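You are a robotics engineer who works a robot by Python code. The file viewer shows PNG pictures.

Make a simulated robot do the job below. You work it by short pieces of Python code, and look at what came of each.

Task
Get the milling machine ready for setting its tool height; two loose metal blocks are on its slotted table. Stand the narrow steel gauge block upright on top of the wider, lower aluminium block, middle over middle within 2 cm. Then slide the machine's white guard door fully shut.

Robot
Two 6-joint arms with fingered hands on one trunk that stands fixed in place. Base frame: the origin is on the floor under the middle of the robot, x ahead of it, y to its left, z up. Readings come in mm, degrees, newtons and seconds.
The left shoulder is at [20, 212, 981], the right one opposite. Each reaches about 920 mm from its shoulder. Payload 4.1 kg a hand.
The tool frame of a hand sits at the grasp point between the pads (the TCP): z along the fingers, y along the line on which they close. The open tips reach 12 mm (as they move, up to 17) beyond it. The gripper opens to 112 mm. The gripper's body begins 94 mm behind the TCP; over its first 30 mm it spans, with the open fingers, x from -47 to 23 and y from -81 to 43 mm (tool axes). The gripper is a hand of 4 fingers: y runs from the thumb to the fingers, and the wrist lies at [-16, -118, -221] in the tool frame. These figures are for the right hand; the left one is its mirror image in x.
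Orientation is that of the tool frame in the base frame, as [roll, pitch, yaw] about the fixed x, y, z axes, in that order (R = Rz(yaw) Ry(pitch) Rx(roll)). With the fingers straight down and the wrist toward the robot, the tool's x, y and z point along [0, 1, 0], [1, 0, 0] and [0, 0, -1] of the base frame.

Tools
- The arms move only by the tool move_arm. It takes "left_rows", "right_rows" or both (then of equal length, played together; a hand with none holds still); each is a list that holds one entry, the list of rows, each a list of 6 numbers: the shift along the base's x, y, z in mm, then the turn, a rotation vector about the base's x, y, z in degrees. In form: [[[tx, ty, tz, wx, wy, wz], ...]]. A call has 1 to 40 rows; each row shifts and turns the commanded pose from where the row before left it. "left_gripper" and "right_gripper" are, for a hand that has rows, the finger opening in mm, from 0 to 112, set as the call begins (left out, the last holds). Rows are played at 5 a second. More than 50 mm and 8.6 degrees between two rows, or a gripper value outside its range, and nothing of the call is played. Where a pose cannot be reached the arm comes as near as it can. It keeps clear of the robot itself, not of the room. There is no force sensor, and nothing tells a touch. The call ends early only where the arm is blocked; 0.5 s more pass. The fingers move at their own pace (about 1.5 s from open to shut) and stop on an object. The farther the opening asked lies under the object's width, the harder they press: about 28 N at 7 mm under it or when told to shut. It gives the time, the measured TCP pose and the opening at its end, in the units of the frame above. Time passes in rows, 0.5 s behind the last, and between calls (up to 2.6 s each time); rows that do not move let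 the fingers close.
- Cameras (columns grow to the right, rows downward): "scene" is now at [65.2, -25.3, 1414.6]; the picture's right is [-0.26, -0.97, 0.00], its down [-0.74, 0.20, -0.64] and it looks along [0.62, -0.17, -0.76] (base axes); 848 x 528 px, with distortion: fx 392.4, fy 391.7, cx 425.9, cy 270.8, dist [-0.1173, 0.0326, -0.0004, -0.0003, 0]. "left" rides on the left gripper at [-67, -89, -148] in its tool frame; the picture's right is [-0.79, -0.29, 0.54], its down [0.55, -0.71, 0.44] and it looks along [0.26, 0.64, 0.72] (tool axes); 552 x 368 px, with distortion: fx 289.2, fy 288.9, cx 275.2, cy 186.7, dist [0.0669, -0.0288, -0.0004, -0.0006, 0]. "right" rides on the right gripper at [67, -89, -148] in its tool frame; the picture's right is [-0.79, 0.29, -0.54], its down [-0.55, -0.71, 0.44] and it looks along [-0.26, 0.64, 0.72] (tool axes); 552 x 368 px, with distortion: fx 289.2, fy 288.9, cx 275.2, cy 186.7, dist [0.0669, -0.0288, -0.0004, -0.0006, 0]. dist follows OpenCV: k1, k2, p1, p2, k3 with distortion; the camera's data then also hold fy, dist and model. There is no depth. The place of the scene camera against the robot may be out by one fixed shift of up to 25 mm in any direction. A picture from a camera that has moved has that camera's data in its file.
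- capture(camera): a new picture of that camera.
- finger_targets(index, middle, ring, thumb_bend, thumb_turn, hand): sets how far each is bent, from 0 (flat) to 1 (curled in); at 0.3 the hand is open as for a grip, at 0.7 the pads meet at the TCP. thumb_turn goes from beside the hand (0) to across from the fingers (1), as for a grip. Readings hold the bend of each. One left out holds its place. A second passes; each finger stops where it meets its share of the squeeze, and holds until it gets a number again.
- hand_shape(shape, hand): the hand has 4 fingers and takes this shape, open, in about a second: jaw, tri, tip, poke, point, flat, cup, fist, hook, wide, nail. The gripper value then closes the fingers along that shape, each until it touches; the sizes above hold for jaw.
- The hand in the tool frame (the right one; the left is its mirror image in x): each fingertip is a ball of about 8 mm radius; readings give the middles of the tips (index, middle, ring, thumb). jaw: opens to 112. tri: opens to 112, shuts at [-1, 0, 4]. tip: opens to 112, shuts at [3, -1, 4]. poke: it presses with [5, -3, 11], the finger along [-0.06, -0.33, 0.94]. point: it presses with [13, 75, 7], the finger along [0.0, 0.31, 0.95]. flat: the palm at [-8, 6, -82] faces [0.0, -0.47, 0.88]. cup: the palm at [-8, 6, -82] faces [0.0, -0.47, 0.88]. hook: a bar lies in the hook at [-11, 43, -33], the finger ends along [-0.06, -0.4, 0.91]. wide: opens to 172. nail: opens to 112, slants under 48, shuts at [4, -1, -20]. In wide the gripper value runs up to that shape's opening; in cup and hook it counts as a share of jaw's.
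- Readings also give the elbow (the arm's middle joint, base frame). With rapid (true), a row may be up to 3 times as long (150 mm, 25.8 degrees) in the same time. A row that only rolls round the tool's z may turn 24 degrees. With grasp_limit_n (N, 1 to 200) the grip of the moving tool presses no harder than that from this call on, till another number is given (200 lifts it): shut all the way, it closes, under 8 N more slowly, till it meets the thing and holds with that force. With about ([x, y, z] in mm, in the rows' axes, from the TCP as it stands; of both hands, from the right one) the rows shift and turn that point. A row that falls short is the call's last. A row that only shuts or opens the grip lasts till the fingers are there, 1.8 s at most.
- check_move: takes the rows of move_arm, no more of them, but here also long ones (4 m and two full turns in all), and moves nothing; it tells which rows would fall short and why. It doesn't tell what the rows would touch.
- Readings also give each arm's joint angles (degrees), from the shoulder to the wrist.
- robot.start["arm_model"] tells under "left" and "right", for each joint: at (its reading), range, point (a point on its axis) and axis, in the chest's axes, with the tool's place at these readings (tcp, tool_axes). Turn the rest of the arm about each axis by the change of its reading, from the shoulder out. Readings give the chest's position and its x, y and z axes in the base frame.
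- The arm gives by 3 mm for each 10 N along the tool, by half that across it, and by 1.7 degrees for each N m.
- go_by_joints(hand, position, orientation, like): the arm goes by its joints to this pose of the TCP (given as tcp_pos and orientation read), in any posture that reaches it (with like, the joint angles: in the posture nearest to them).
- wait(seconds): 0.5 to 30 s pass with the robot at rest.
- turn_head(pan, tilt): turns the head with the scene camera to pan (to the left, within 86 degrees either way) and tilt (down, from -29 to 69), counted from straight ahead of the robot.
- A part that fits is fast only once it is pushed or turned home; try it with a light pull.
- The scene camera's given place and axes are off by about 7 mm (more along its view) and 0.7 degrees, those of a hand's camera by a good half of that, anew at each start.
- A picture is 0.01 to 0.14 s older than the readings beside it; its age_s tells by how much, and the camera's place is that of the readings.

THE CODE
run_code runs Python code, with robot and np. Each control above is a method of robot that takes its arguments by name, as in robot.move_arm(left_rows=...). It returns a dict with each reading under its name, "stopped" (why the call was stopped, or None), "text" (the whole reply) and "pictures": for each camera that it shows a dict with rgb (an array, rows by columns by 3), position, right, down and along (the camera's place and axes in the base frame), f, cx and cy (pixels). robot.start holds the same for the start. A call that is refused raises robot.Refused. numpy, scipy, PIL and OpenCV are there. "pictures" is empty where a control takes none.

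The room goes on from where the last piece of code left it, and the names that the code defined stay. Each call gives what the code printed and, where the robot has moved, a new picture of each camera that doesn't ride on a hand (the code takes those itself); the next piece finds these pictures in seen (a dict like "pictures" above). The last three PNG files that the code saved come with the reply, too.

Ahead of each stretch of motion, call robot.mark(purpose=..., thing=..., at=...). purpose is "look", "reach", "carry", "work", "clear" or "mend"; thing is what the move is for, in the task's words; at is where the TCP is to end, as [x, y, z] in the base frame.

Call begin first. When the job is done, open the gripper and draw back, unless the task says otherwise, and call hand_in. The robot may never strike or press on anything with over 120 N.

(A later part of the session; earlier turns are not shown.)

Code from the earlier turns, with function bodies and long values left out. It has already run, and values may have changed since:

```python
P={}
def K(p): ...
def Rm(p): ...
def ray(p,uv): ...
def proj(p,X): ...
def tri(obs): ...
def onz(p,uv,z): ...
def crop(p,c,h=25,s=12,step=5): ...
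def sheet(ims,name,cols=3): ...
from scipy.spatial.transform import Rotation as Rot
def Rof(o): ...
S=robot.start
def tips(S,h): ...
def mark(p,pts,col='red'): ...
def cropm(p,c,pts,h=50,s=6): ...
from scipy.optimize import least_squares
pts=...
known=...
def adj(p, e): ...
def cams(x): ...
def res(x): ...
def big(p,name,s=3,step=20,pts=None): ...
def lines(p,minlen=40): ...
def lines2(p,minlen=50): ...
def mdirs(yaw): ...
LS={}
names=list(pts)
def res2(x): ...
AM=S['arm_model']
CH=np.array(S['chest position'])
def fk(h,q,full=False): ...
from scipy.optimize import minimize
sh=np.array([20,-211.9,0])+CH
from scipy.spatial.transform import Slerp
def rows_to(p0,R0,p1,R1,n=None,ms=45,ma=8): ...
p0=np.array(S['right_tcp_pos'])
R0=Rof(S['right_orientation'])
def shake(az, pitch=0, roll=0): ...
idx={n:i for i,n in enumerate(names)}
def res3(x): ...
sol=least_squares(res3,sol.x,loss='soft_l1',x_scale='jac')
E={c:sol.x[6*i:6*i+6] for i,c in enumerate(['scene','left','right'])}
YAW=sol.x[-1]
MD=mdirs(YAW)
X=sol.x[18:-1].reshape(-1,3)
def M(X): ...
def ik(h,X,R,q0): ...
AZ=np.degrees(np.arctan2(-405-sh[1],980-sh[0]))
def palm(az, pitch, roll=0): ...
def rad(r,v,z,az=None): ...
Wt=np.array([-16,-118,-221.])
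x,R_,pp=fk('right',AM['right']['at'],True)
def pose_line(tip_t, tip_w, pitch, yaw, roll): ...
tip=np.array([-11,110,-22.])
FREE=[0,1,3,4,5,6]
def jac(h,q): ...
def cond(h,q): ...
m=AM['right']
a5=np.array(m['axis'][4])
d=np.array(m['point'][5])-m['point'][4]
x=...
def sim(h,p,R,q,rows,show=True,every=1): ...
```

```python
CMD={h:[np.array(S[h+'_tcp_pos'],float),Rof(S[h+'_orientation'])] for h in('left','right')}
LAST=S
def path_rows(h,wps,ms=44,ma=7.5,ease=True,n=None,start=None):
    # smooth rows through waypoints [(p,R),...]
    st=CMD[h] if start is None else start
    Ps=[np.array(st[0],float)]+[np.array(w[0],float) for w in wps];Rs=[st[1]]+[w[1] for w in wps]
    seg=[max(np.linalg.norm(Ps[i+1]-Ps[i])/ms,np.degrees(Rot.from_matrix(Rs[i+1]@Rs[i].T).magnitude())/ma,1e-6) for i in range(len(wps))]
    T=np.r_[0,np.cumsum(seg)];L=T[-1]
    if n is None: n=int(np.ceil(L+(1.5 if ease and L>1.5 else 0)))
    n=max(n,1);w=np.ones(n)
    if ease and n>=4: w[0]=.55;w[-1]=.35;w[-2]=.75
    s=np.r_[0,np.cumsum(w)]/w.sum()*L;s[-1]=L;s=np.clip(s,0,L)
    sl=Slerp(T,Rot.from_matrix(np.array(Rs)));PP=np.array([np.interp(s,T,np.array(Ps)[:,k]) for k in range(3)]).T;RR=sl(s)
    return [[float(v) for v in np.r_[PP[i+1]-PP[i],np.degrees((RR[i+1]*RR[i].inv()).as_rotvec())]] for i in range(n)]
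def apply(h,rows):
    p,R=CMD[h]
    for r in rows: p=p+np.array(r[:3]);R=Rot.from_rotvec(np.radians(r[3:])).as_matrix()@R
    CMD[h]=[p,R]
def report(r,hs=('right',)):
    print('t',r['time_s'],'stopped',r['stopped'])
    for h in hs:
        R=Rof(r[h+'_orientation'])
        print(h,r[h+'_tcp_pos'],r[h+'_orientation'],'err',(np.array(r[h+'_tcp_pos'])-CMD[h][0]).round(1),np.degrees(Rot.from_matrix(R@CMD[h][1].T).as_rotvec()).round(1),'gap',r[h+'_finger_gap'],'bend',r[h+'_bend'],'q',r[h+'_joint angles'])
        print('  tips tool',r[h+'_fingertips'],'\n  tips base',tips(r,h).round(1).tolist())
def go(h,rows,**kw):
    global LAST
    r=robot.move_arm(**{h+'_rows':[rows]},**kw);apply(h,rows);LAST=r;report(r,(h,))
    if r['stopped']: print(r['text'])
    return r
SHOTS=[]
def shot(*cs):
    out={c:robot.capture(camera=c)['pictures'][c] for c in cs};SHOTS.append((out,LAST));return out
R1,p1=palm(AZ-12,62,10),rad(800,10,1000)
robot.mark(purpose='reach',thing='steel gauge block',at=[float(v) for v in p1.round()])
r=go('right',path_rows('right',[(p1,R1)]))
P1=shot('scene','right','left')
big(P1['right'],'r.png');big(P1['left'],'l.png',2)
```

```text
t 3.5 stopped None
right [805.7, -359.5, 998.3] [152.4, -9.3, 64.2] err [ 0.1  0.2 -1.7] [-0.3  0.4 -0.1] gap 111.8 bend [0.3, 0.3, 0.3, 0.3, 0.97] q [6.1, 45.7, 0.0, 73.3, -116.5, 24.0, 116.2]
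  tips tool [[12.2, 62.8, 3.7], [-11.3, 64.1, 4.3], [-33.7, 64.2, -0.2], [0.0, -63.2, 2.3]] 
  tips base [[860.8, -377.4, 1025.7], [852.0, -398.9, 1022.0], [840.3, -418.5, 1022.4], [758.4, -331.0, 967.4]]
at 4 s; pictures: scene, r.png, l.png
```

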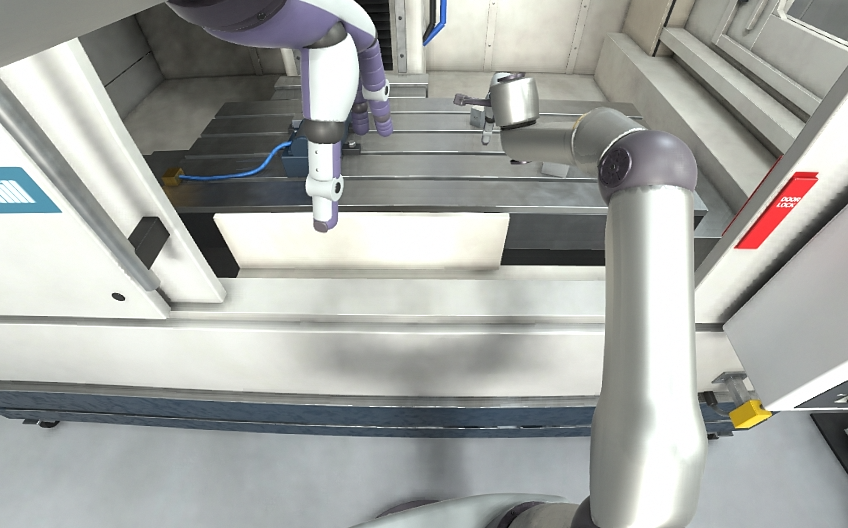

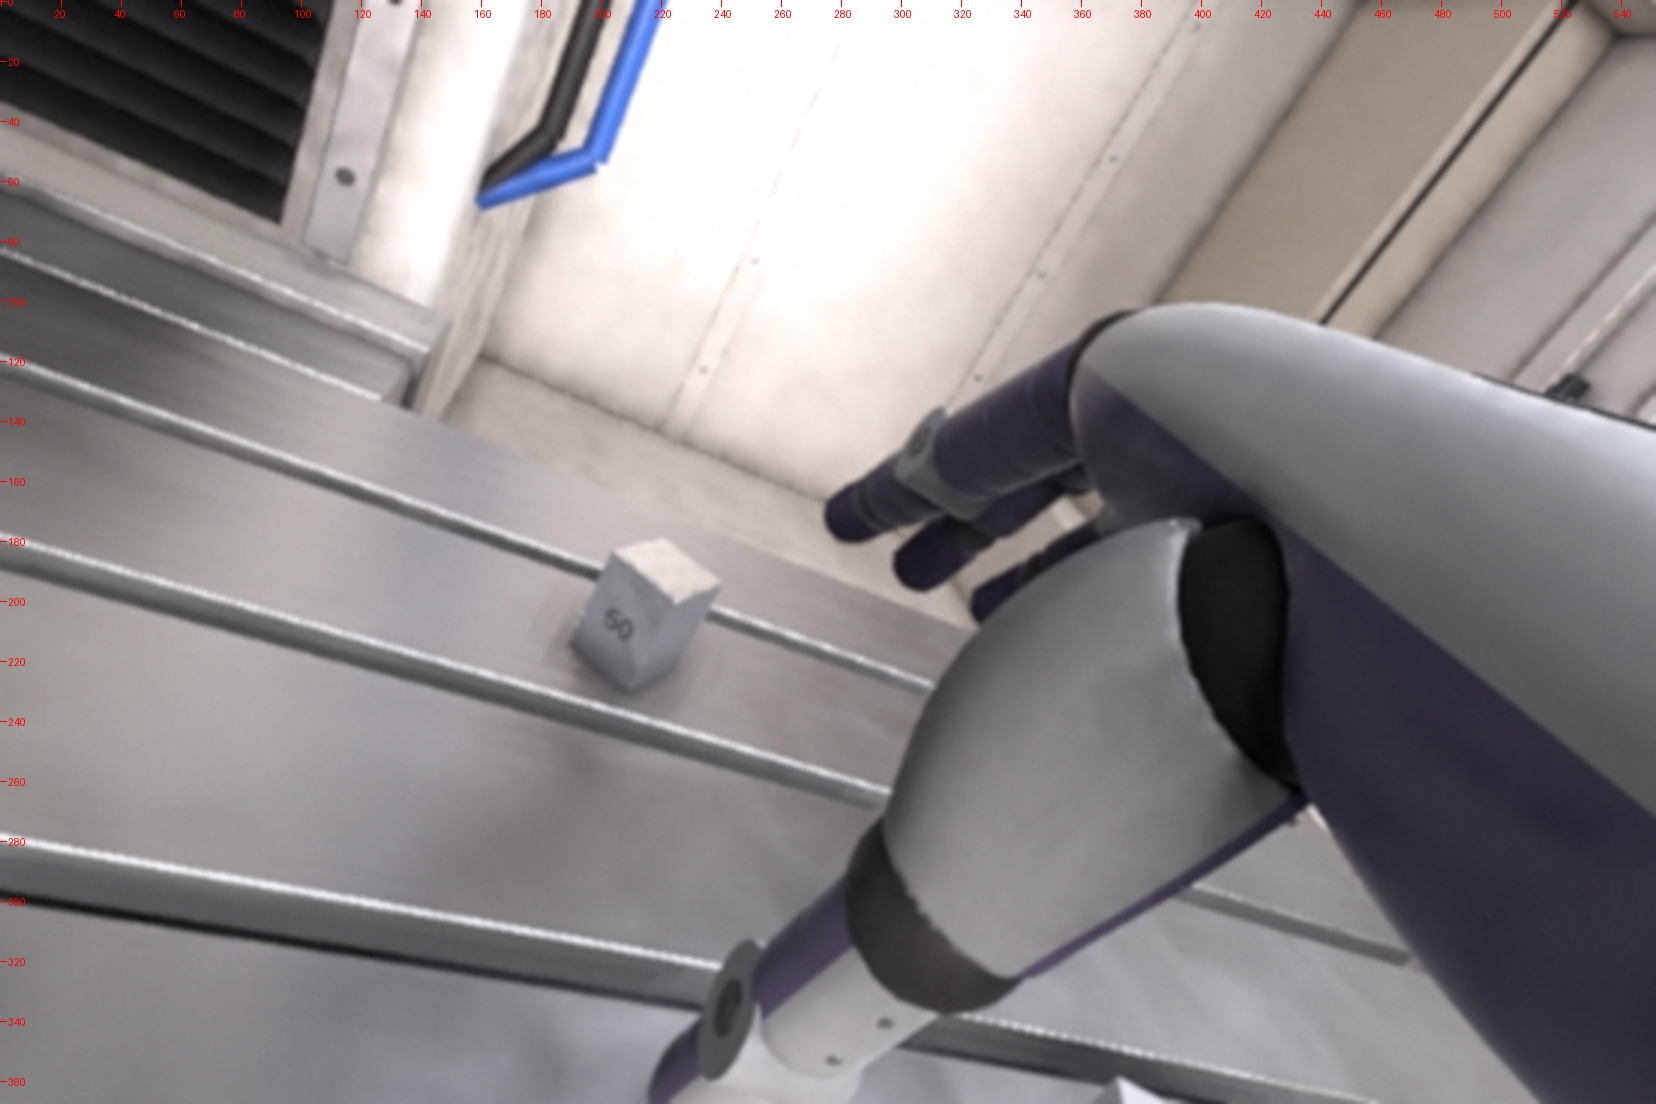

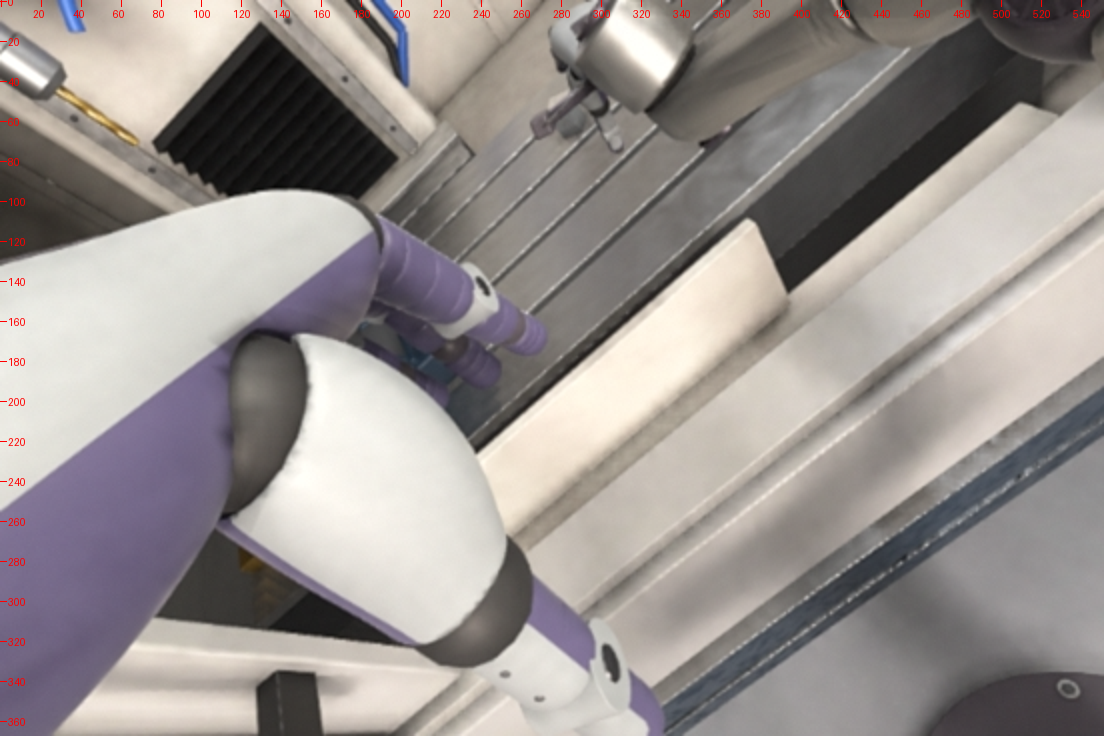

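```python
sheet([crop(P1['right'],(214,204),32,16,5),crop(P1['scene'],(495,112),50,10,10)],'z.png',2)
c1=adj(P1['right'],E['right'])
for n in ['g_top_near','g_top_left','g_top_right','g_top_far','a_fl','bolt2','rivet1','rivet2']: print(n,proj(c1,X[idx[n]]).round(1))
```

```text
g_top_near [[223.2 200.7]]
g_top_left [[203.4 183.6]]
g_top_right [[239.8 194.5]]
g_top_far [[220.9 178.4]]
a_fl [[369.6 357.4]]
bolt2 [[113.7  59. ]]
rivet1 [[323.3 126. ]]
rivet2 [[304.5 156.6]]
at 4 s; pictures: none, as the robot has not moved
```

View /workdir/runs/start0/z.png

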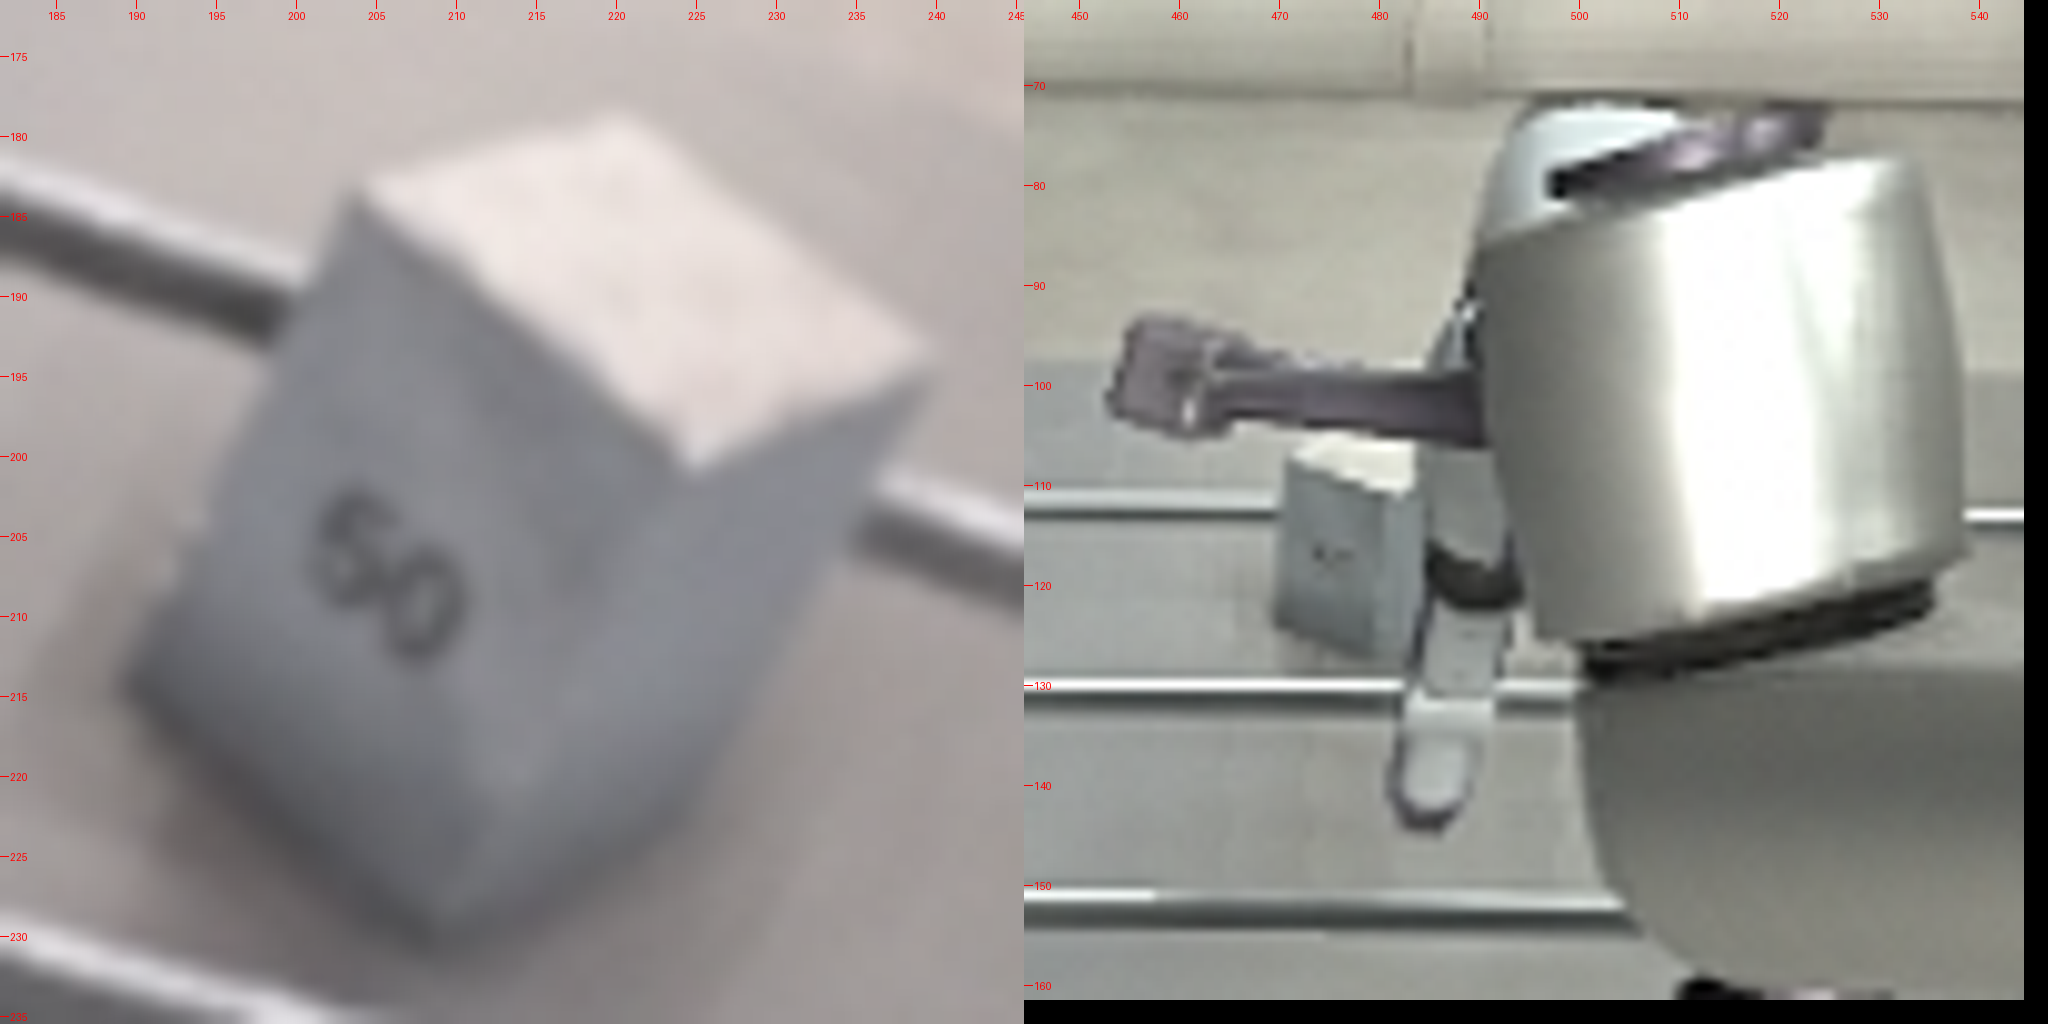

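```python
V={'scene':('scene',P['scene']),'left':('left',P['left']),'right':('right',P['right']),'r1':('right',P1['right'])}
pts['g_top_near']['r1']=(224.6,201.5);pts['g_top_left']['r1']=(203.2,183.2);pts['g_top_right']['r1']=(240.2,194.3);pts['g_top_far']['r1']=(220.7,178.2)
pts['a_fl']['r1']=(372.3,358.8);pts['bolt2']['r1']=(114.7,58.3);pts['rivet1']['r1']=(346.7,91);pts['rivet2']['r1']=(325.7,125.7)
pts['g_bot_near']={'scene':(479.3,127.5),'r1':(209.3,231)};pts['g_bot_left']={'scene':(469.4,123.8),'r1':(189,214.3)};pts['g_bot_right']={'scene':(486.7,123),'r1':(224.3,222.5)}
pts['a_br']={'scene':(565.2,177.8)}
def box(b,zt):
    cx,cy,yaw,a,c,h=b;R=Rot.from_euler('z',yaw,degrees=True).as_matrix()
    return {(sx,sy,sz):np.array([cx,cy,zt])+R@np.array([sx*a/2,sy*c/2,sz*h]) for sx in(-1,1) for sy in(-1,1) for sz in(0,1)}
gk={'g_top_near':(-1,-1,1),'g_top_left':(-1,1,1),'g_top_right':(1,-1,1),'g_top_far':(1,1,1),'g_bot_near':(-1,-1,0),'g_bot_left':(-1,1,0),'g_bot_right':(1,-1,0)}
ak={'a_nl':(-1,1,1),'a_nr':(-1,-1,1),'a_fl':(1,1,1),'a_fr':(1,-1,1),'a_bl':(-1,1,0),'a_br':(-1,-1,0)}
others=[n for n in names if n not in gk and n not in ak]
L,n_,ln=lines2(P1['right']);nw=n_@Rm(c1);D=np.abs(nw@MD.T);k=D.argmin(1);ok=(D.min(1)<np.radians(0.8))&(np.sort(D,1)[:,1]>0.05);LS['r1']=(n_[ok],k[ok],ln[ok])
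def res4(x,show=False):
    Ee={c:x[6*i:6*i+6] for i,c in enumerate(['scene','left','right'])};Cv={v:adj(p,Ee[c]) for v,(c,p) in V.items()}
    yaw=x[18];zt=x[19];gb=box(x[20:26],zt);ab=box(x[26:32],zt);Xo=dict(zip(others,x[32:].reshape(-1,3)));r=[]
    for n in pts:
        Xi=gb[gk[n]] if n in gk else ab[ak[n]] if n in ak else Xo[n]
        for v,uv in pts[n].items():
            e=proj(Cv[v],Xi)[0]-uv;r+=list(e/0.6)
            if show and np.abs(e).max()>1: print(n,v,e.round(1))
    for c,Xi,uv in known: r+=list((proj(Cv[c],Xi)[0]-uv)/1.2)
    r+=list(x[0:3]/15)+list(x[3:6]/0.5)
    for o in(6,12): r+=list(x[o:o+3]/2.5)+list(x[o+3:o+6]/0.3)
    D=mdirs(yaw)
    for v,(n,k,ln) in LS.items(): r+=list(np.degrees(((n@Rm(Cv[v]))*D[k]).sum(1))/(0.25*(100/ln)**.7))
    for a,b in [('bolt1','bolt2'),('rivet1','rivet2'),('blk1','blk2')]: r+=list((Xo[a]-Xo[b])[:2])
    return np.array(r)
x0=np.r_[sol.x[:18],YAW,881,980,-405,-55,35,35,50,730,-509,-32,48,60,40,np.array([X[idx[n]] for n in others]).ravel()]
s4=least_squares(res4,x0,loss='soft_l1',x_scale='jac');res4(s4.x,True)
sd=np.sqrt(np.diag(np.linalg.inv(s4.jac.T@s4.jac)))
np.set_printoptions(suppress=True,linewidth=200)
print(s4.x[:18].reshape(3,6).round(2),s4.cost);print(s4.x[18:32].round(1));print(sd[18:32].round(1))
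E={c:s4.x[6*i:6*i+6] for i,c in enumerate(['scene','left','right'])};YAW=s4.x[18];MD=mdirs(YAW);ZT=s4.x[19];GB=s4.x[20:26].copy();AB=s4.x[26:32].copy()
print('dist',np.hypot(*(GB[:2]-sh[:2])),np.degrees(np.arctan2(GB[1]-sh[1],GB[0]-sh[0])))
for n,Xi in zip(others,s4.x[32:].reshape(-1,3)): print(n,Xi.round(),M(Xi))
```

```text
g_top_near r1 [ 0.1 -1.1]
a_bl right [-1.   0.7]
rivet1 right [-4.8 -0.6]
rivet1 r1 [ 0.2 28.1]
rivet2 scene [ 1.1 -2.4]
rivet2 right [-4.  -1.2]
rivet2 r1 [-0.5 27.3]
[[ -5.1    5.87 -24.02  -0.24   0.42  -0.  ]
 [  0.29   0.83   1.03  -0.01  -0.53  -0.22]
 [ -0.15  -1.36  -2.28  -0.23  -0.11   0.03]] 205.1768370373787
[ -15.3  885.4  974.1 -402.2  -53.7   35.    33.9   47.6  726.3 -506.1  -32.5   49.4   58.5   37. ]
[0.1 2.  3.  2.1 0.9 1.  0.7 0.7 1.6 1.8 0.8 1.3 0.8 1.2]
dist 973.5848703848119 -11.268879036061794
plate_tr [ 582. -323.  909.] [ 647.  -158.4  908.9]
plate_br [ 573. -321.  745.] [ 637.2 -159.   745.5]
cover [ 496. -640.  749.] [ 647.1 -486.5  749.4]
bolt1 [1423. -285. 1041.] [1447.7  100.4 1041.4]
bolt2 [1423. -285.  922.] [1447.6  100.5  921.6]
rivet1 [ 1510. -1020.  1020.] [1725.4 -586.1 1019.9]
rivet2 [ 1510. -1021.   873.] [1725.3 -586.3  873. ]
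corner [ 1832. -1389.   594.] [2133.2 -857.2  593.7]
blk1 [ 610.  298. 1024.] [ 509.8  448.  1023.7]
blk2 [610. 298. 981.] [509.7 448.1 981.5]
blk3 [ 618.  324. 1022.] [ 511.   475.5 1022.5]
jambL [606. 284. 785.] [510.1 433.7 784.8]
at 4 s; pictures: none, as the robot has not moved
```

```python
pts['rivet1']['r1']=(325.7,125.7);pts['rivet2'].pop('r1')
for use50 in (False,True):
    f=(lambda x:np.r_[res4(x),(x[25]-50)/0.3]) if use50 else res4
    s4=least_squares(f,x0,loss='soft_l1',x_scale='jac');res4(s4.x,True)
    sd=np.sqrt(np.diag(np.linalg.inv(s4.jac.T@s4.jac)))
    print(s4.x[:18].reshape(3,6).round(2),s4.cost);print(s4.x[18:32].round(1));print(sd[18:32].round(1))
    E={c:s4.x[6*i:6*i+6] for i,c in enumerate(['scene','left','right'])};YAW=s4.x[18];MD=mdirs(YAW);ZT=s4.x[19];GB=s4.x[20:26].copy();AB=s4.x[26:32].copy()
    print('dist',np.hypot(*(GB[:2]-sh[:2])),np.degrees(np.arctan2(GB[1]-sh[1],GB[0]-sh[0])))
for n,Xi in zip(others,s4.x[32:].reshape(-1,3)): print(n,Xi.round(),M(Xi))
cs=adj(P['scene'],E['scene']);c1=adj(P1['right'],E['right'])
print(M([*GB[:2],ZT]),M([*AB[:2],ZT]))
for nm,uv in [('s1 far',(100,157)),('s1 near',(100,162)),('s2 far',(100,206)),('s2 near',(100,216)),('s3 far',(100,295.5)),('s3 near',(100,317.5))]: print(nm,M(onz(c1,uv,ZT)))
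```

```text
g_top_near r1 [ 0.1 -1.1]
a_bl right [-1.2  0.8]
[[ -4.91   5.36 -23.85  -0.2    0.43  -0.02]
 [  0.21   0.84   1.3   -0.02  -0.53  -0.24]
 [ -0.63  -1.23  -1.98  -0.25  -0.19   0.01]] 94.2609365821019
[ -15.3  884.3  975.6 -403.   -53.7   35.2   34.    47.7  726.8 -506.8  -32.5   49.1   58.4   37.4]
[0.1 1.9 2.9 2.  0.9 1.  0.7 0.7 1.5 1.8 0.8 1.3 0.8 1.2]
dist 975.2378994208615 -11.302949581777924
g_top_near r1 [ 0.2 -1.6]
a_bl right [-1.2  1. ]
g_bot_near r1 [-1.1  0.3]
[[ -5.1    5.41 -23.92  -0.21   0.42  -0.04]
 [  0.22   0.92   1.31  -0.04  -0.53  -0.25]
 [ -0.68  -1.25  -1.93  -0.24  -0.22  -0.01]] 98.37367703498887
[ -15.3  882.7  976.9 -403.8  -53.9   35.    34.    49.2  727.4 -507.5  -32.7   48.3   58.4   38.5]
[0.1 1.9 2.9 2.  1.  1.  0.7 0.6 1.5 1.8 0.8 1.3 0.8 1.2]
dist 976.668197573176 -11.329914973345614
plate_tr [ 584. -324.  907.] [ 648.8 -158.5  907.2]
plate_br [ 575. -323.  743.] [ 639.4 -159.2  742.6]
cover [ 497. -642.  747.] [ 649.3 -488.   746.6]
bolt1 [1423. -286. 1041.] [1447.8  100.8 1041.1]
bolt2 [1423. -286.  922.] [1447.8  100.8  921.7]
rivet1 [ 1911. -1296.   904.] [2185.9 -743.9  904.1]
rivet2 [ 1911. -1296.   706.] [2185.9 -743.9  706.3]
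corner [ 1889. -1435.   565.] [2201.5 -884.   565. ]
blk1 [ 611.  298. 1023.] [ 510.2  448.7 1023.4]
blk2 [611. 298. 981.] [510.1 448.8 981.1]
blk3 [ 619.  324. 1022.] [ 511.3  476.2 1022.2]
jambL [608. 284. 783.] [511.  435.1 783.4]
[1048.9 -131.   882.7] [ 835.8 -297.   882.7]
s1 far [1109.3   13.2  882.7]
s1 near [1097.6    9.5  882.7]
s2 far [1014.1  -17.2  882.7]
s2 near [998.8 -22.1 882.7]
s3 far [909.3 -51.3 882.7]
s3 near [891.3 -57.3 882.7]
at 4 s; pictures: none, as the robot has not moved
```

```python
robot.mark(purpose='reach',thing='steel gauge block',at=[900,-390,900])
r=robot.hand_shape(shape='flat',hand='right');LAST=r;report(r)
for t in r['right_fingertips']: print(t,np.linalg.norm(np.array(t)-Wt).round(1))
P2=shot('scene','right','left');big(P2['right'],'r.png',2)
sheet([crop(P2['scene'],(505,105),60,8,10),crop(P2['left'],(300,50),60,8,10)],'z.png',2)
```

```text
t 4.4 stopped None
right [805.8, -359.3, 998.3] [152.5, -9.6, 64.3] err [ 0.2  0.4 -1.7] [0.  0.3 0. ] gap 0.0 bend [0.02, 0.02, 0.04, 0.33, 0.14] q [6.2, 45.7, 0.0, 73.4, -117.1, 23.9, 116.8]
  tips tool [[16.5, 103.6, -24.4], [-11.4, 115.1, -19.8], [-39.2, 104.1, -22.6], [50.5, 57.3, -49.5]] 
  tips base [[880.5, -390.0, 1069.6], [879.6, -420.4, 1066.1], [857.9, -439.9, 1058.9], [847.5, -337.1, 1076.1]]
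[16.5, 103.6, -24.4] 298.0
[-11.4, 115.1, -19.8] 308.0
[-39.2, 104.1, -22.6] 298.7
[50.5, 57.3, -49.5] 254.1
at 4 s; pictures: scene, r.png, z.png
```

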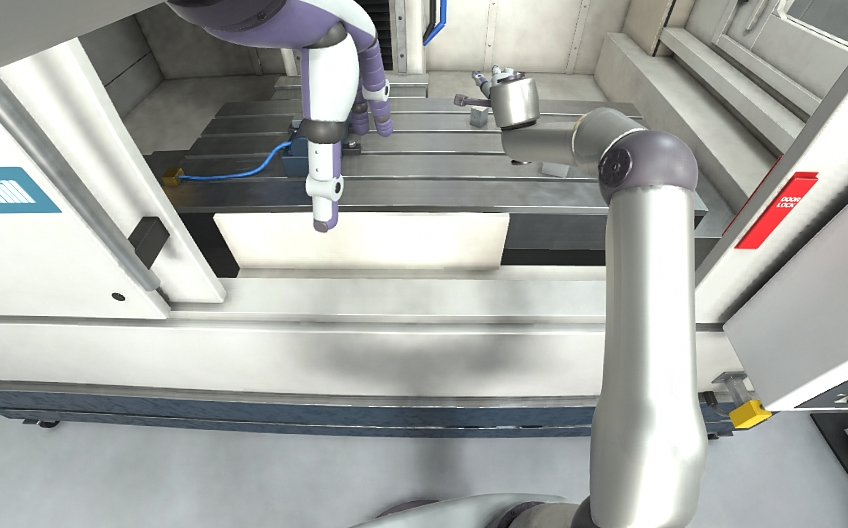

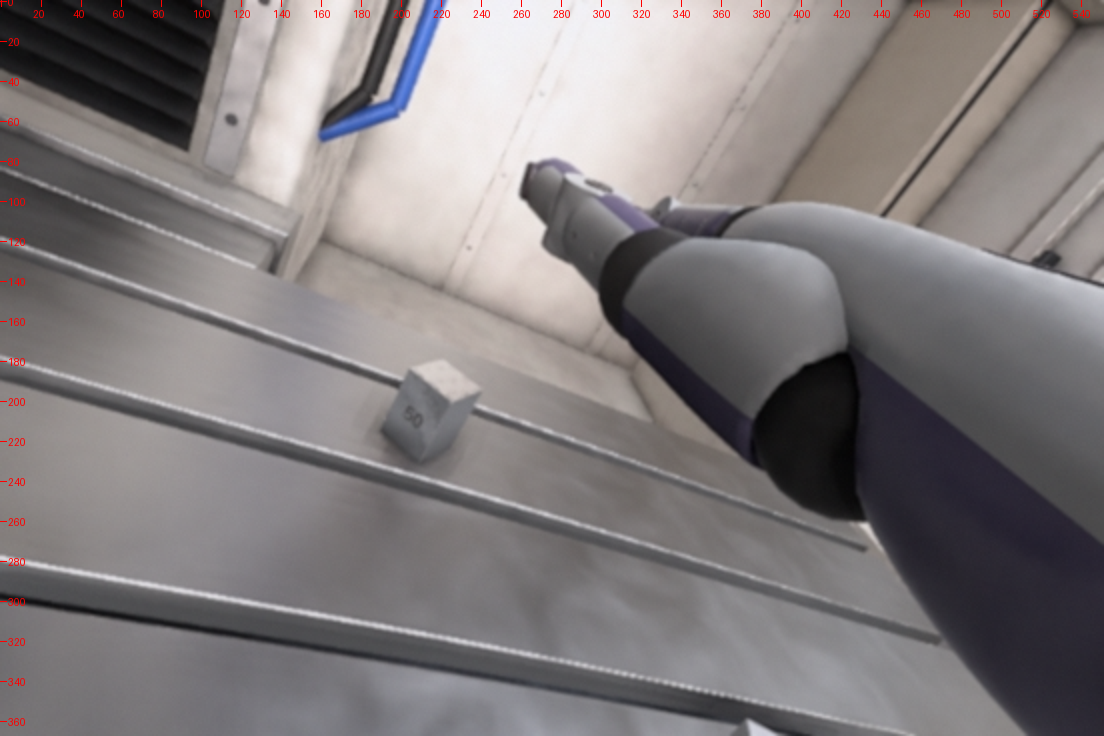

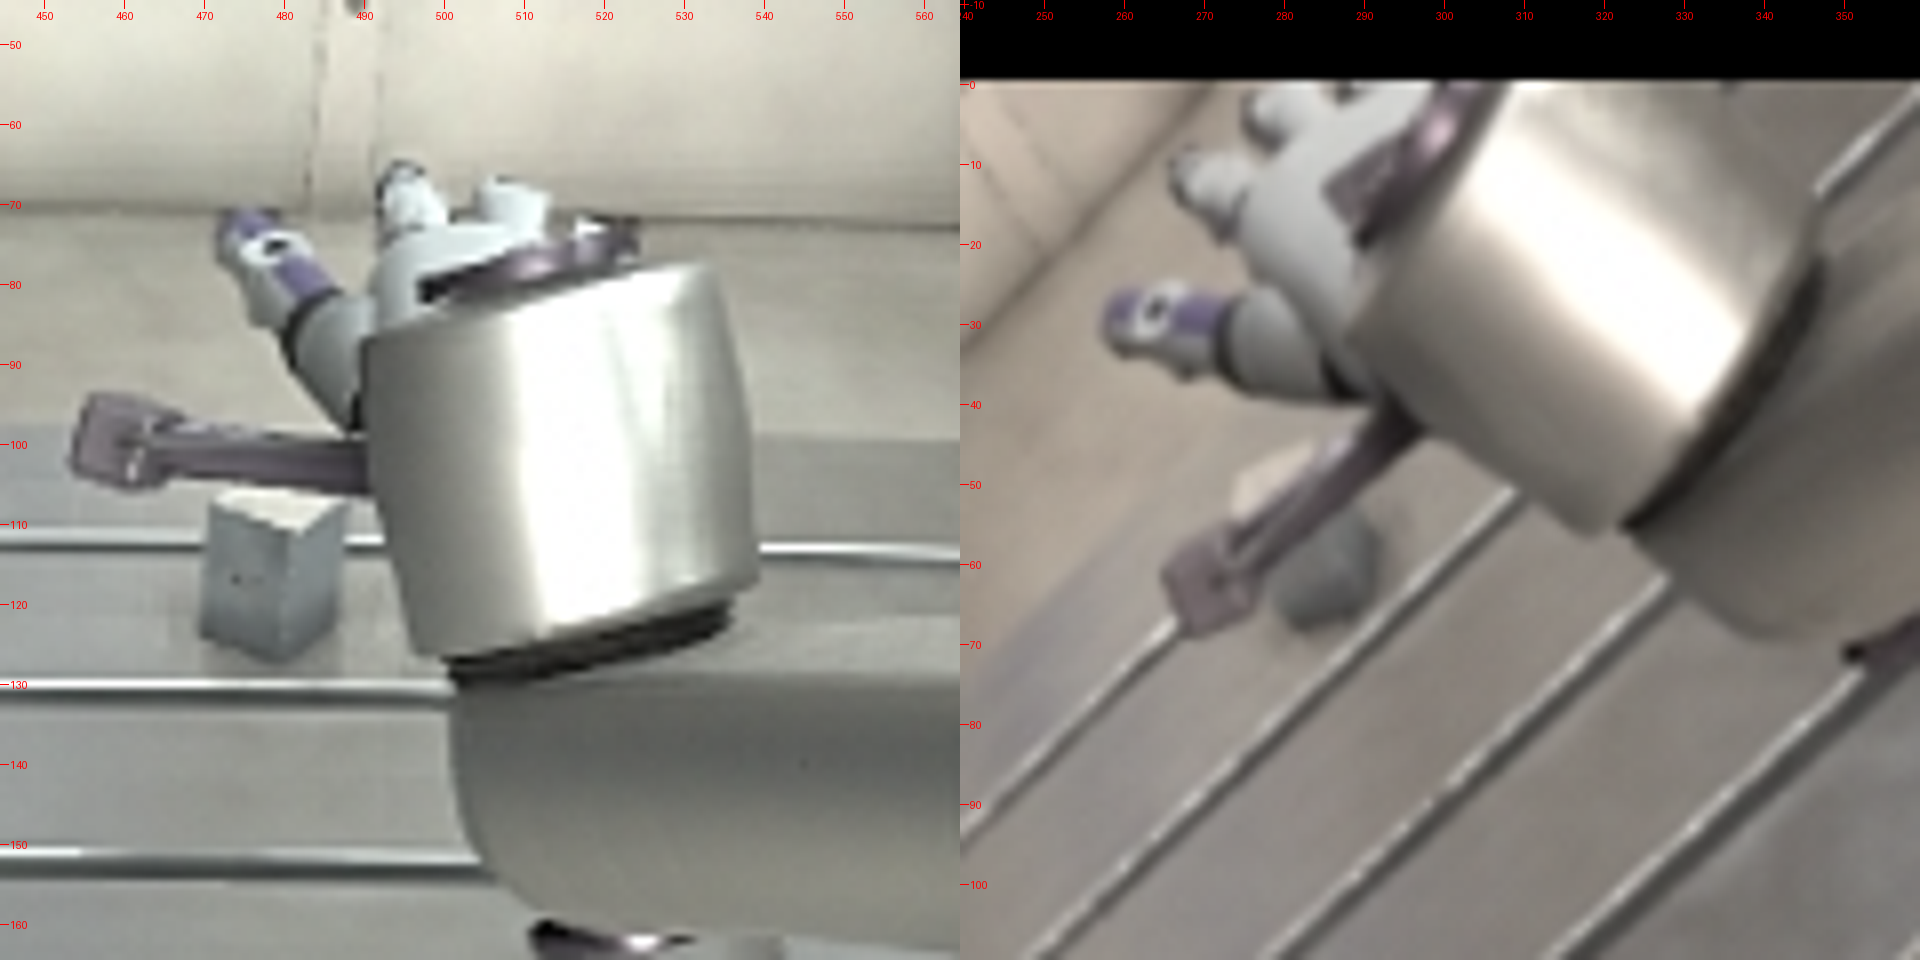

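```python
def fka(h,q):
    m=AM[h];R=np.eye(3);t=np.zeros(3);pp=[];aa=[]
    for i in range(7):
        p=np.array(m['point'][i]);a=np.array(m['axis'][i]);pp.append(R@p+t+CH);aa.append(R@a)
        if np.linalg.norm(a)<.5: continue
        Ri=Rot.from_rotvec(a/np.linalg.norm(a)*np.radians(q[i]-m['at'][i])).as_matrix()
        t=R@(p-Ri@p)+t;R=R@Ri
    return R@np.array(m['tcp'])+t+CH,R@np.array(m['tool_axes']).T,np.array(pp),np.array(aa)
q=LAST['right_joint angles'];x,R_,pp,aa=fka('right',q)
print('model err',x-LAST['right_tcp_pos']);print(pp.round());print(aa.round(2))
F=pp[5]+62.6*aa[5];print('forearm end',F.round())
def ring(c,a,r,n=24):
    u=np.cross(a,[0.3,0.2,1.01]);u/=np.linalg.norm(u);v=np.cross(a,u);t=np.linspace(0,2*np.pi,n,endpoint=False)
    return c+r*(np.outer(np.cos(t),u)+np.outer(np.sin(t),v))
cs=adj(P2['scene'],E['scene']);cl=adj(P2['left'],E['left'])
pl=np.vstack([[pp[5]+s*aa[5] for s in range(-60,121,20)],[F-s*aa[4] for s in range(0,200,20)],ring(pp[5]-40*aa[5],aa[5],42),ring(pp[5]+30*aa[5],aa[5],42),ring(pp[5]+100*aa[5],aa[5],30)])
a=cropm(P2['scene'],(555,130),proj(cs,pl),80,6);b=cropm(P2['left'],(350,40),proj(cl,pl),80,6)
sheet([a,b],'z.png',2)
sheet([crop(P2['left'],(470,285),80,6,10),crop(P2['scene'],(360,110),80,6,10)],'z2.png',2)
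```

```text
model err [-0.92142843 -0.57892173  0.71702599]
[[  19. -157.  829.]
 [  19. -212.  980.]
 [  99. -247. 1051.]
 [ 309. -322. 1189.]
 [ 405. -327. 1175.]
 [ 601. -305. 1136.]
 [ 660. -328. 1106.]]
[[ 0.    0.34 -0.94]
 [ 0.11  0.93  0.34]
 [ 0.    0.    0.  ]
 [ 0.11  0.93  0.34]
 [ 0.87  0.08 -0.49]
 [-0.48 -0.11 -0.87]
 [ 0.84 -0.33 -0.42]]
forearm end [ 571. -312. 1081.]
at 4 s; pictures: z.png, z2.png
```

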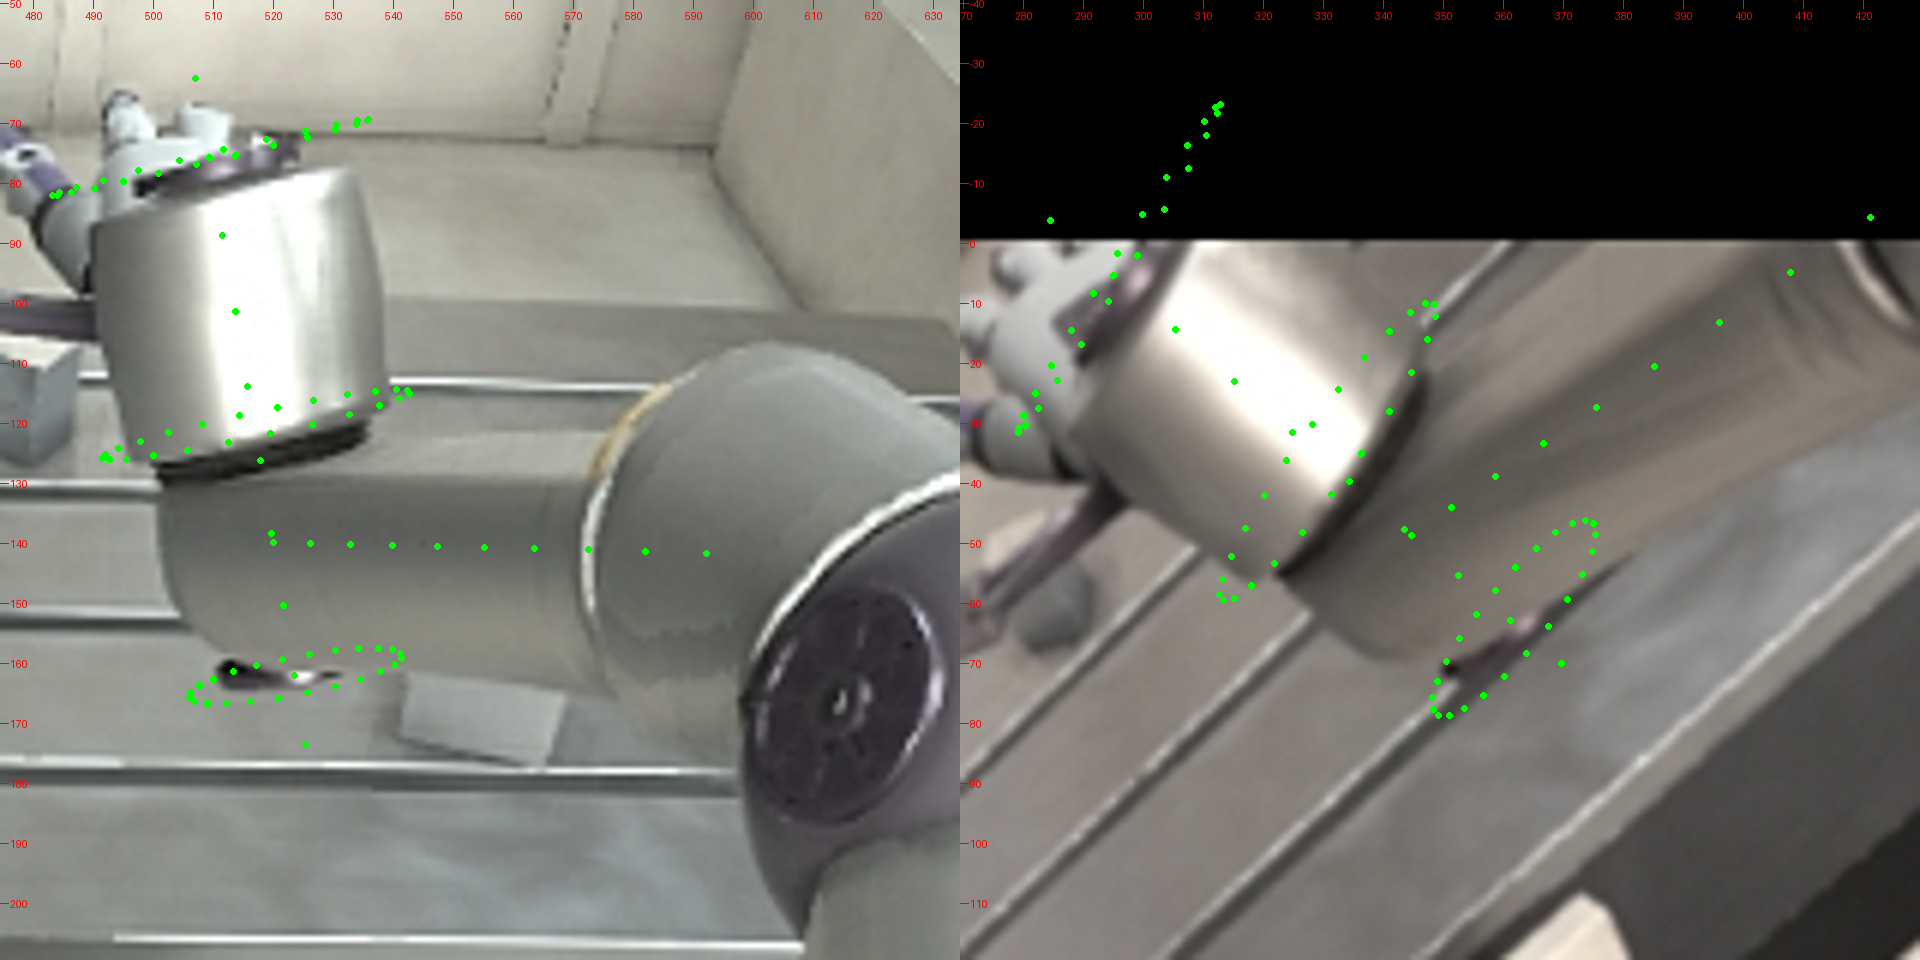

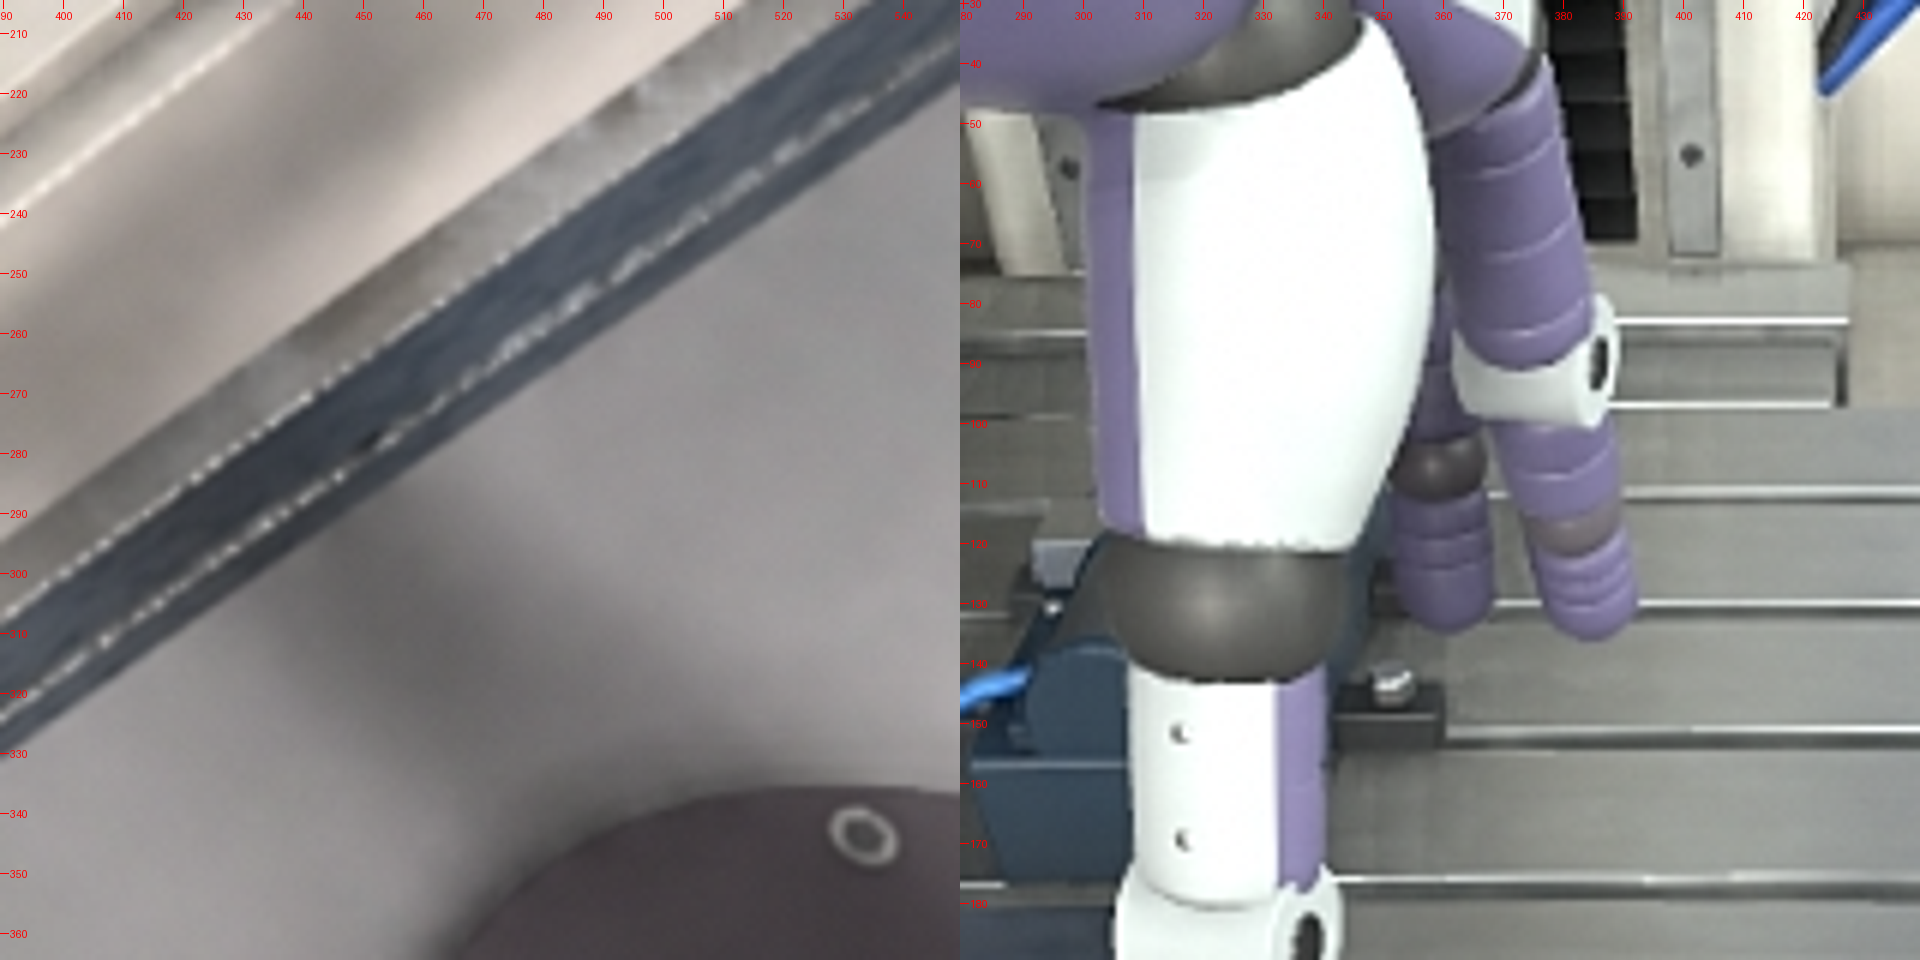

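```python
def body_pts(h,q):
    x,R,pp,aa=fka(h,q);sg=np.sign((pp[4]-pp[5])@aa[5]);a6=aa[5]*sg;F=pp[5]+62.6*a6
    a5=aa[4]*np.sign(aa[4]@(pp[5]-pp[4]))
    B=[ring(pp[5]+102*a6,a6,21),ring(pp[5]+92*a6,a6,31),ring(pp[5]+75*a6,a6,35),ring(pp[5]+30*a6,a6,38),ring(pp[5]-35*a6,a6,38),ring(pp[5]-45*a6,a6,22)]
    for s,r in [(0,33),(40,33),(70,34),(100,35),(130,36),(160,40),(190,44),(230,46)]: B.append(ring(F-s*a5,a5,r))
    return np.vstack(B)
def clear(B):
    Mx=B@MD.T
    def sd(lo,hi):
        d=np.maximum(np.array(lo)-Mx,Mx-np.array(hi));return np.linalg.norm(np.maximum(d,0),axis=1)+np.minimum(d.max(1),0)
    return sd([698,-600,700],[1210,600,ZT]).min(),sd([635,-160,700],[655,400,908]).min()
tipM=np.array([-11.4,115.1,-19.8])
AZ=np.degrees(np.arctan2(GB[1]-sh[1],GB[0]-sh[0]));UR=np.array([np.cos(np.radians(AZ)),np.sin(np.radians(AZ)),0]);VL=np.cross([0,0,1],UR)
def uvz(X): X=np.array(X,float);d=X-sh;return np.stack([d@UR,d@VL,X[...,2]],-1)
def Q(v): return np.array([v[0],v[1],0,v[2],v[3],v[4],v[5]])
def rollof(R):
    a=R@(tipM-Wt);a/=np.linalg.norm(a);l=np.cross([0,0,1],a);l/=np.linalg.norm(l);u=np.cross(a,l);x=R[:,0]
    return np.degrees(np.arctan2(x@u,x@l)),np.degrees(np.arcsin(-a[2])),np.degrees(np.arctan2(a[1],a[0]))-AZ
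def best(zt,vt,roll,cl=8,tip=tipM,q0=(10,80,28,-70,5,100)):
    T=lambda v:uvz((lambda xr:xr[0]+xr[1]@tip)(fk('right',Q(v))))
    cons=[{'type':'eq','fun':lambda v:T(v)[1:]-[vt,zt]},{'type':'eq','fun':lambda v:rollof(fk('right',Q(v))[1])[0]-roll},{'type':'ineq','fun':lambda v:np.array(clear(body_pts('right',Q(v))))-cl}]
    o=minimize(lambda v:-T(v)[0],q0,constraints=cons,method='SLSQP',options={'maxiter':200})
    q=Q(o.x);x,R,pp,aa=fka('right',q)
    print('z',zt,'v',vt,'reach',round(-o.fun,1),q.round(1),'roll,pitch,yaw',np.round(rollof(R),1),'wrist',uvz(pp[5]).round(),'clr',np.round(clear(body_pts('right',q)),1),'c',round(cond('right',q),3))
    return q
for roll in(0,30,62,90):
    best(940,0,roll);best(923,-32,roll)
best(900,-32,0);best(923,32,62)
```

```text
z 940 v 0 reach 976.3 [  9.8  80.7   0.   23.2 -77.5   7.9  59. ] roll,pitch,yaw [0.  8.4 0.8] wrist [671.  -5. 985.] clr [ 8. 14.] c -0.009
z 923 v -32 reach 973.5 [ 11.   80.6   0.   22.7 -67.7   9.1  49.4] roll,pitch,yaw [ 0.  10.1 -0.7] wrist [670. -29. 977.] clr [ 8.  12.2] c -0.014
z 940 v 0 reach 976.7 [  9.1  80.9   0.   23.6 -69.1   2.1  80.2] roll,pitch,yaw [30.   7.2  0.6] wrist [671.  -4. 978.] clr [ 8.  13.1] c -0.011
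z 923 v -32 reach 973.8 [ 10.1  80.5   0.   23.8 -61.    4.3  72.8] roll,pitch,yaw [30.   9.2 -1.8] wrist [669. -23. 972.] clr [ 8. 13.] c -0.015
z 940 v 0 reach 976.7 [  9.1  81.    0.   23.3 -68.   -4.7 110.4] roll,pitch,yaw [62.   7.   0.8] wrist [671.  -4. 977.] clr [ 8.  12.7] c -0.011
z 923 v -32 reach 973.8 [  9.9  80.4   0.   24.1 -59.5  -2.3 102.7] roll,pitch,yaw [62.   8.9 -2.1] wrist [669. -21. 971.] clr [ 8.  13.1] c -0.017
z 940 v 0 reach 976.1 [  9.5  81.9   0.   21.1 -64.5 -11.  134. ] roll,pitch,yaw [90.   6.6  2.3] wrist [670. -12. 975.] clr [ 8.  11.1] c -0.005
z 923 v -32 reach 973.7 [ 10.4  81.    0.   22.5 -58.1  -8.4 128.4] roll,pitch,yaw [90.   8.8 -0.9] wrist [669. -27. 970.] clr [ 8.  11.8] c -0.014
z 900 v -32 reach 969.3 [ 10.5  81.3   0.   21.7 -56.3  11.4  38.2] roll,pitch,yaw [-0.  12.7 -0.4] wrist [668. -30. 968.] clr [ 8.  11.2] c -0.018
z 923 v 32 reach 973.9 [  6.4  81.7   0.   24.1 -59.6  -2.3 102.7] roll,pitch,yaw [62.   8.9  1.6] wrist [669.  23. 970.] clr [ 8.  13.1] c -0.017
at 4 s; pictures: none, as the robot has not moved
```

```python
sheet([crop(P['left'],(225,160),60,8,10),crop(P['scene'],(365,85),60,8,10),crop(P1['right'],(325,160),60,8,10),crop(P['scene'],(705,45),60,8,10)],'z.png',2)
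```

```text
at 4 s; pictures: z.png
```

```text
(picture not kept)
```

```python
C={c:adj(P[c],E[c]) for c in P}
def totool(X,h,S_=S): return (Rof(S_[h+'_orientation']).T@(np.array(X)-S_[h+'_tcp_pos'])).round(1)
for nm,a,b in [('pip pin',(385.8,90),(241,142.3)),('dip',(381.3,114),(254,163)),('tip',(384.5,128.5),(264,168.5)),('mid dip',(359.3,106),(225.5,172)),('mcp end',(367,43),(186,129))]:
    X_,e=tri([(C['scene'],a),(C['left'],b)]);print('L',nm,totool(X_,'left'),e)
for nm,a,b in [('pip pin',(690.3,32.7),(305.7,146.7)),('dip',(683.5,58),(292.5,167.5)),('tip',(673.5,74.3),(283.3,172)),('mid dip',(706,55),(322,177)),('mid tip',(696,76.5),(306.3,188))]:
    X_,e=tri([(C['scene'],a),(C['right'],b)]);print('R',nm,totool(X_,'right'),e)
```

```text
L pip pin [-21.5  45.4 -42.4] [[0.3, 0.0], [-0.4, 0.3]]
L dip [-14.9  50.1 -18.7] [[0.6, 0.1], [-0.6, 0.4]]
L tip [-13.4  60.    0.5] [[0.2, 0.0], [-0.2, 0.1]]
L mid dip [  6.9  58.2 -20.6] [[0.3, 0.1], [-0.5, 0.2]]
L mcp end [-20.   14.4 -88.5] [[0.9, 0.6], [-1.8, 0.4]]
R pip pin [ 21.   46.5 -41.1] [[-0.3, -0.2], [0.3, 0.5]]
R dip [ 14.9  50.8 -16.9] [[0.1, 0.0], [-0.1, -0.2]]
R tip [12.2 63.4  4.1] [[0.2, 0.1], [-0.2, -0.2]]
R mid dip [ -8.1  58.1 -19.7] [[-0.0, -0.0], [-0.0, 0.0]]
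R mid tip [-10.8  63.4   3.6] [[-0.0, -0.0], [-0.0, 0.0]]
at 4 s; pictures: none, as the robot has not moved
```

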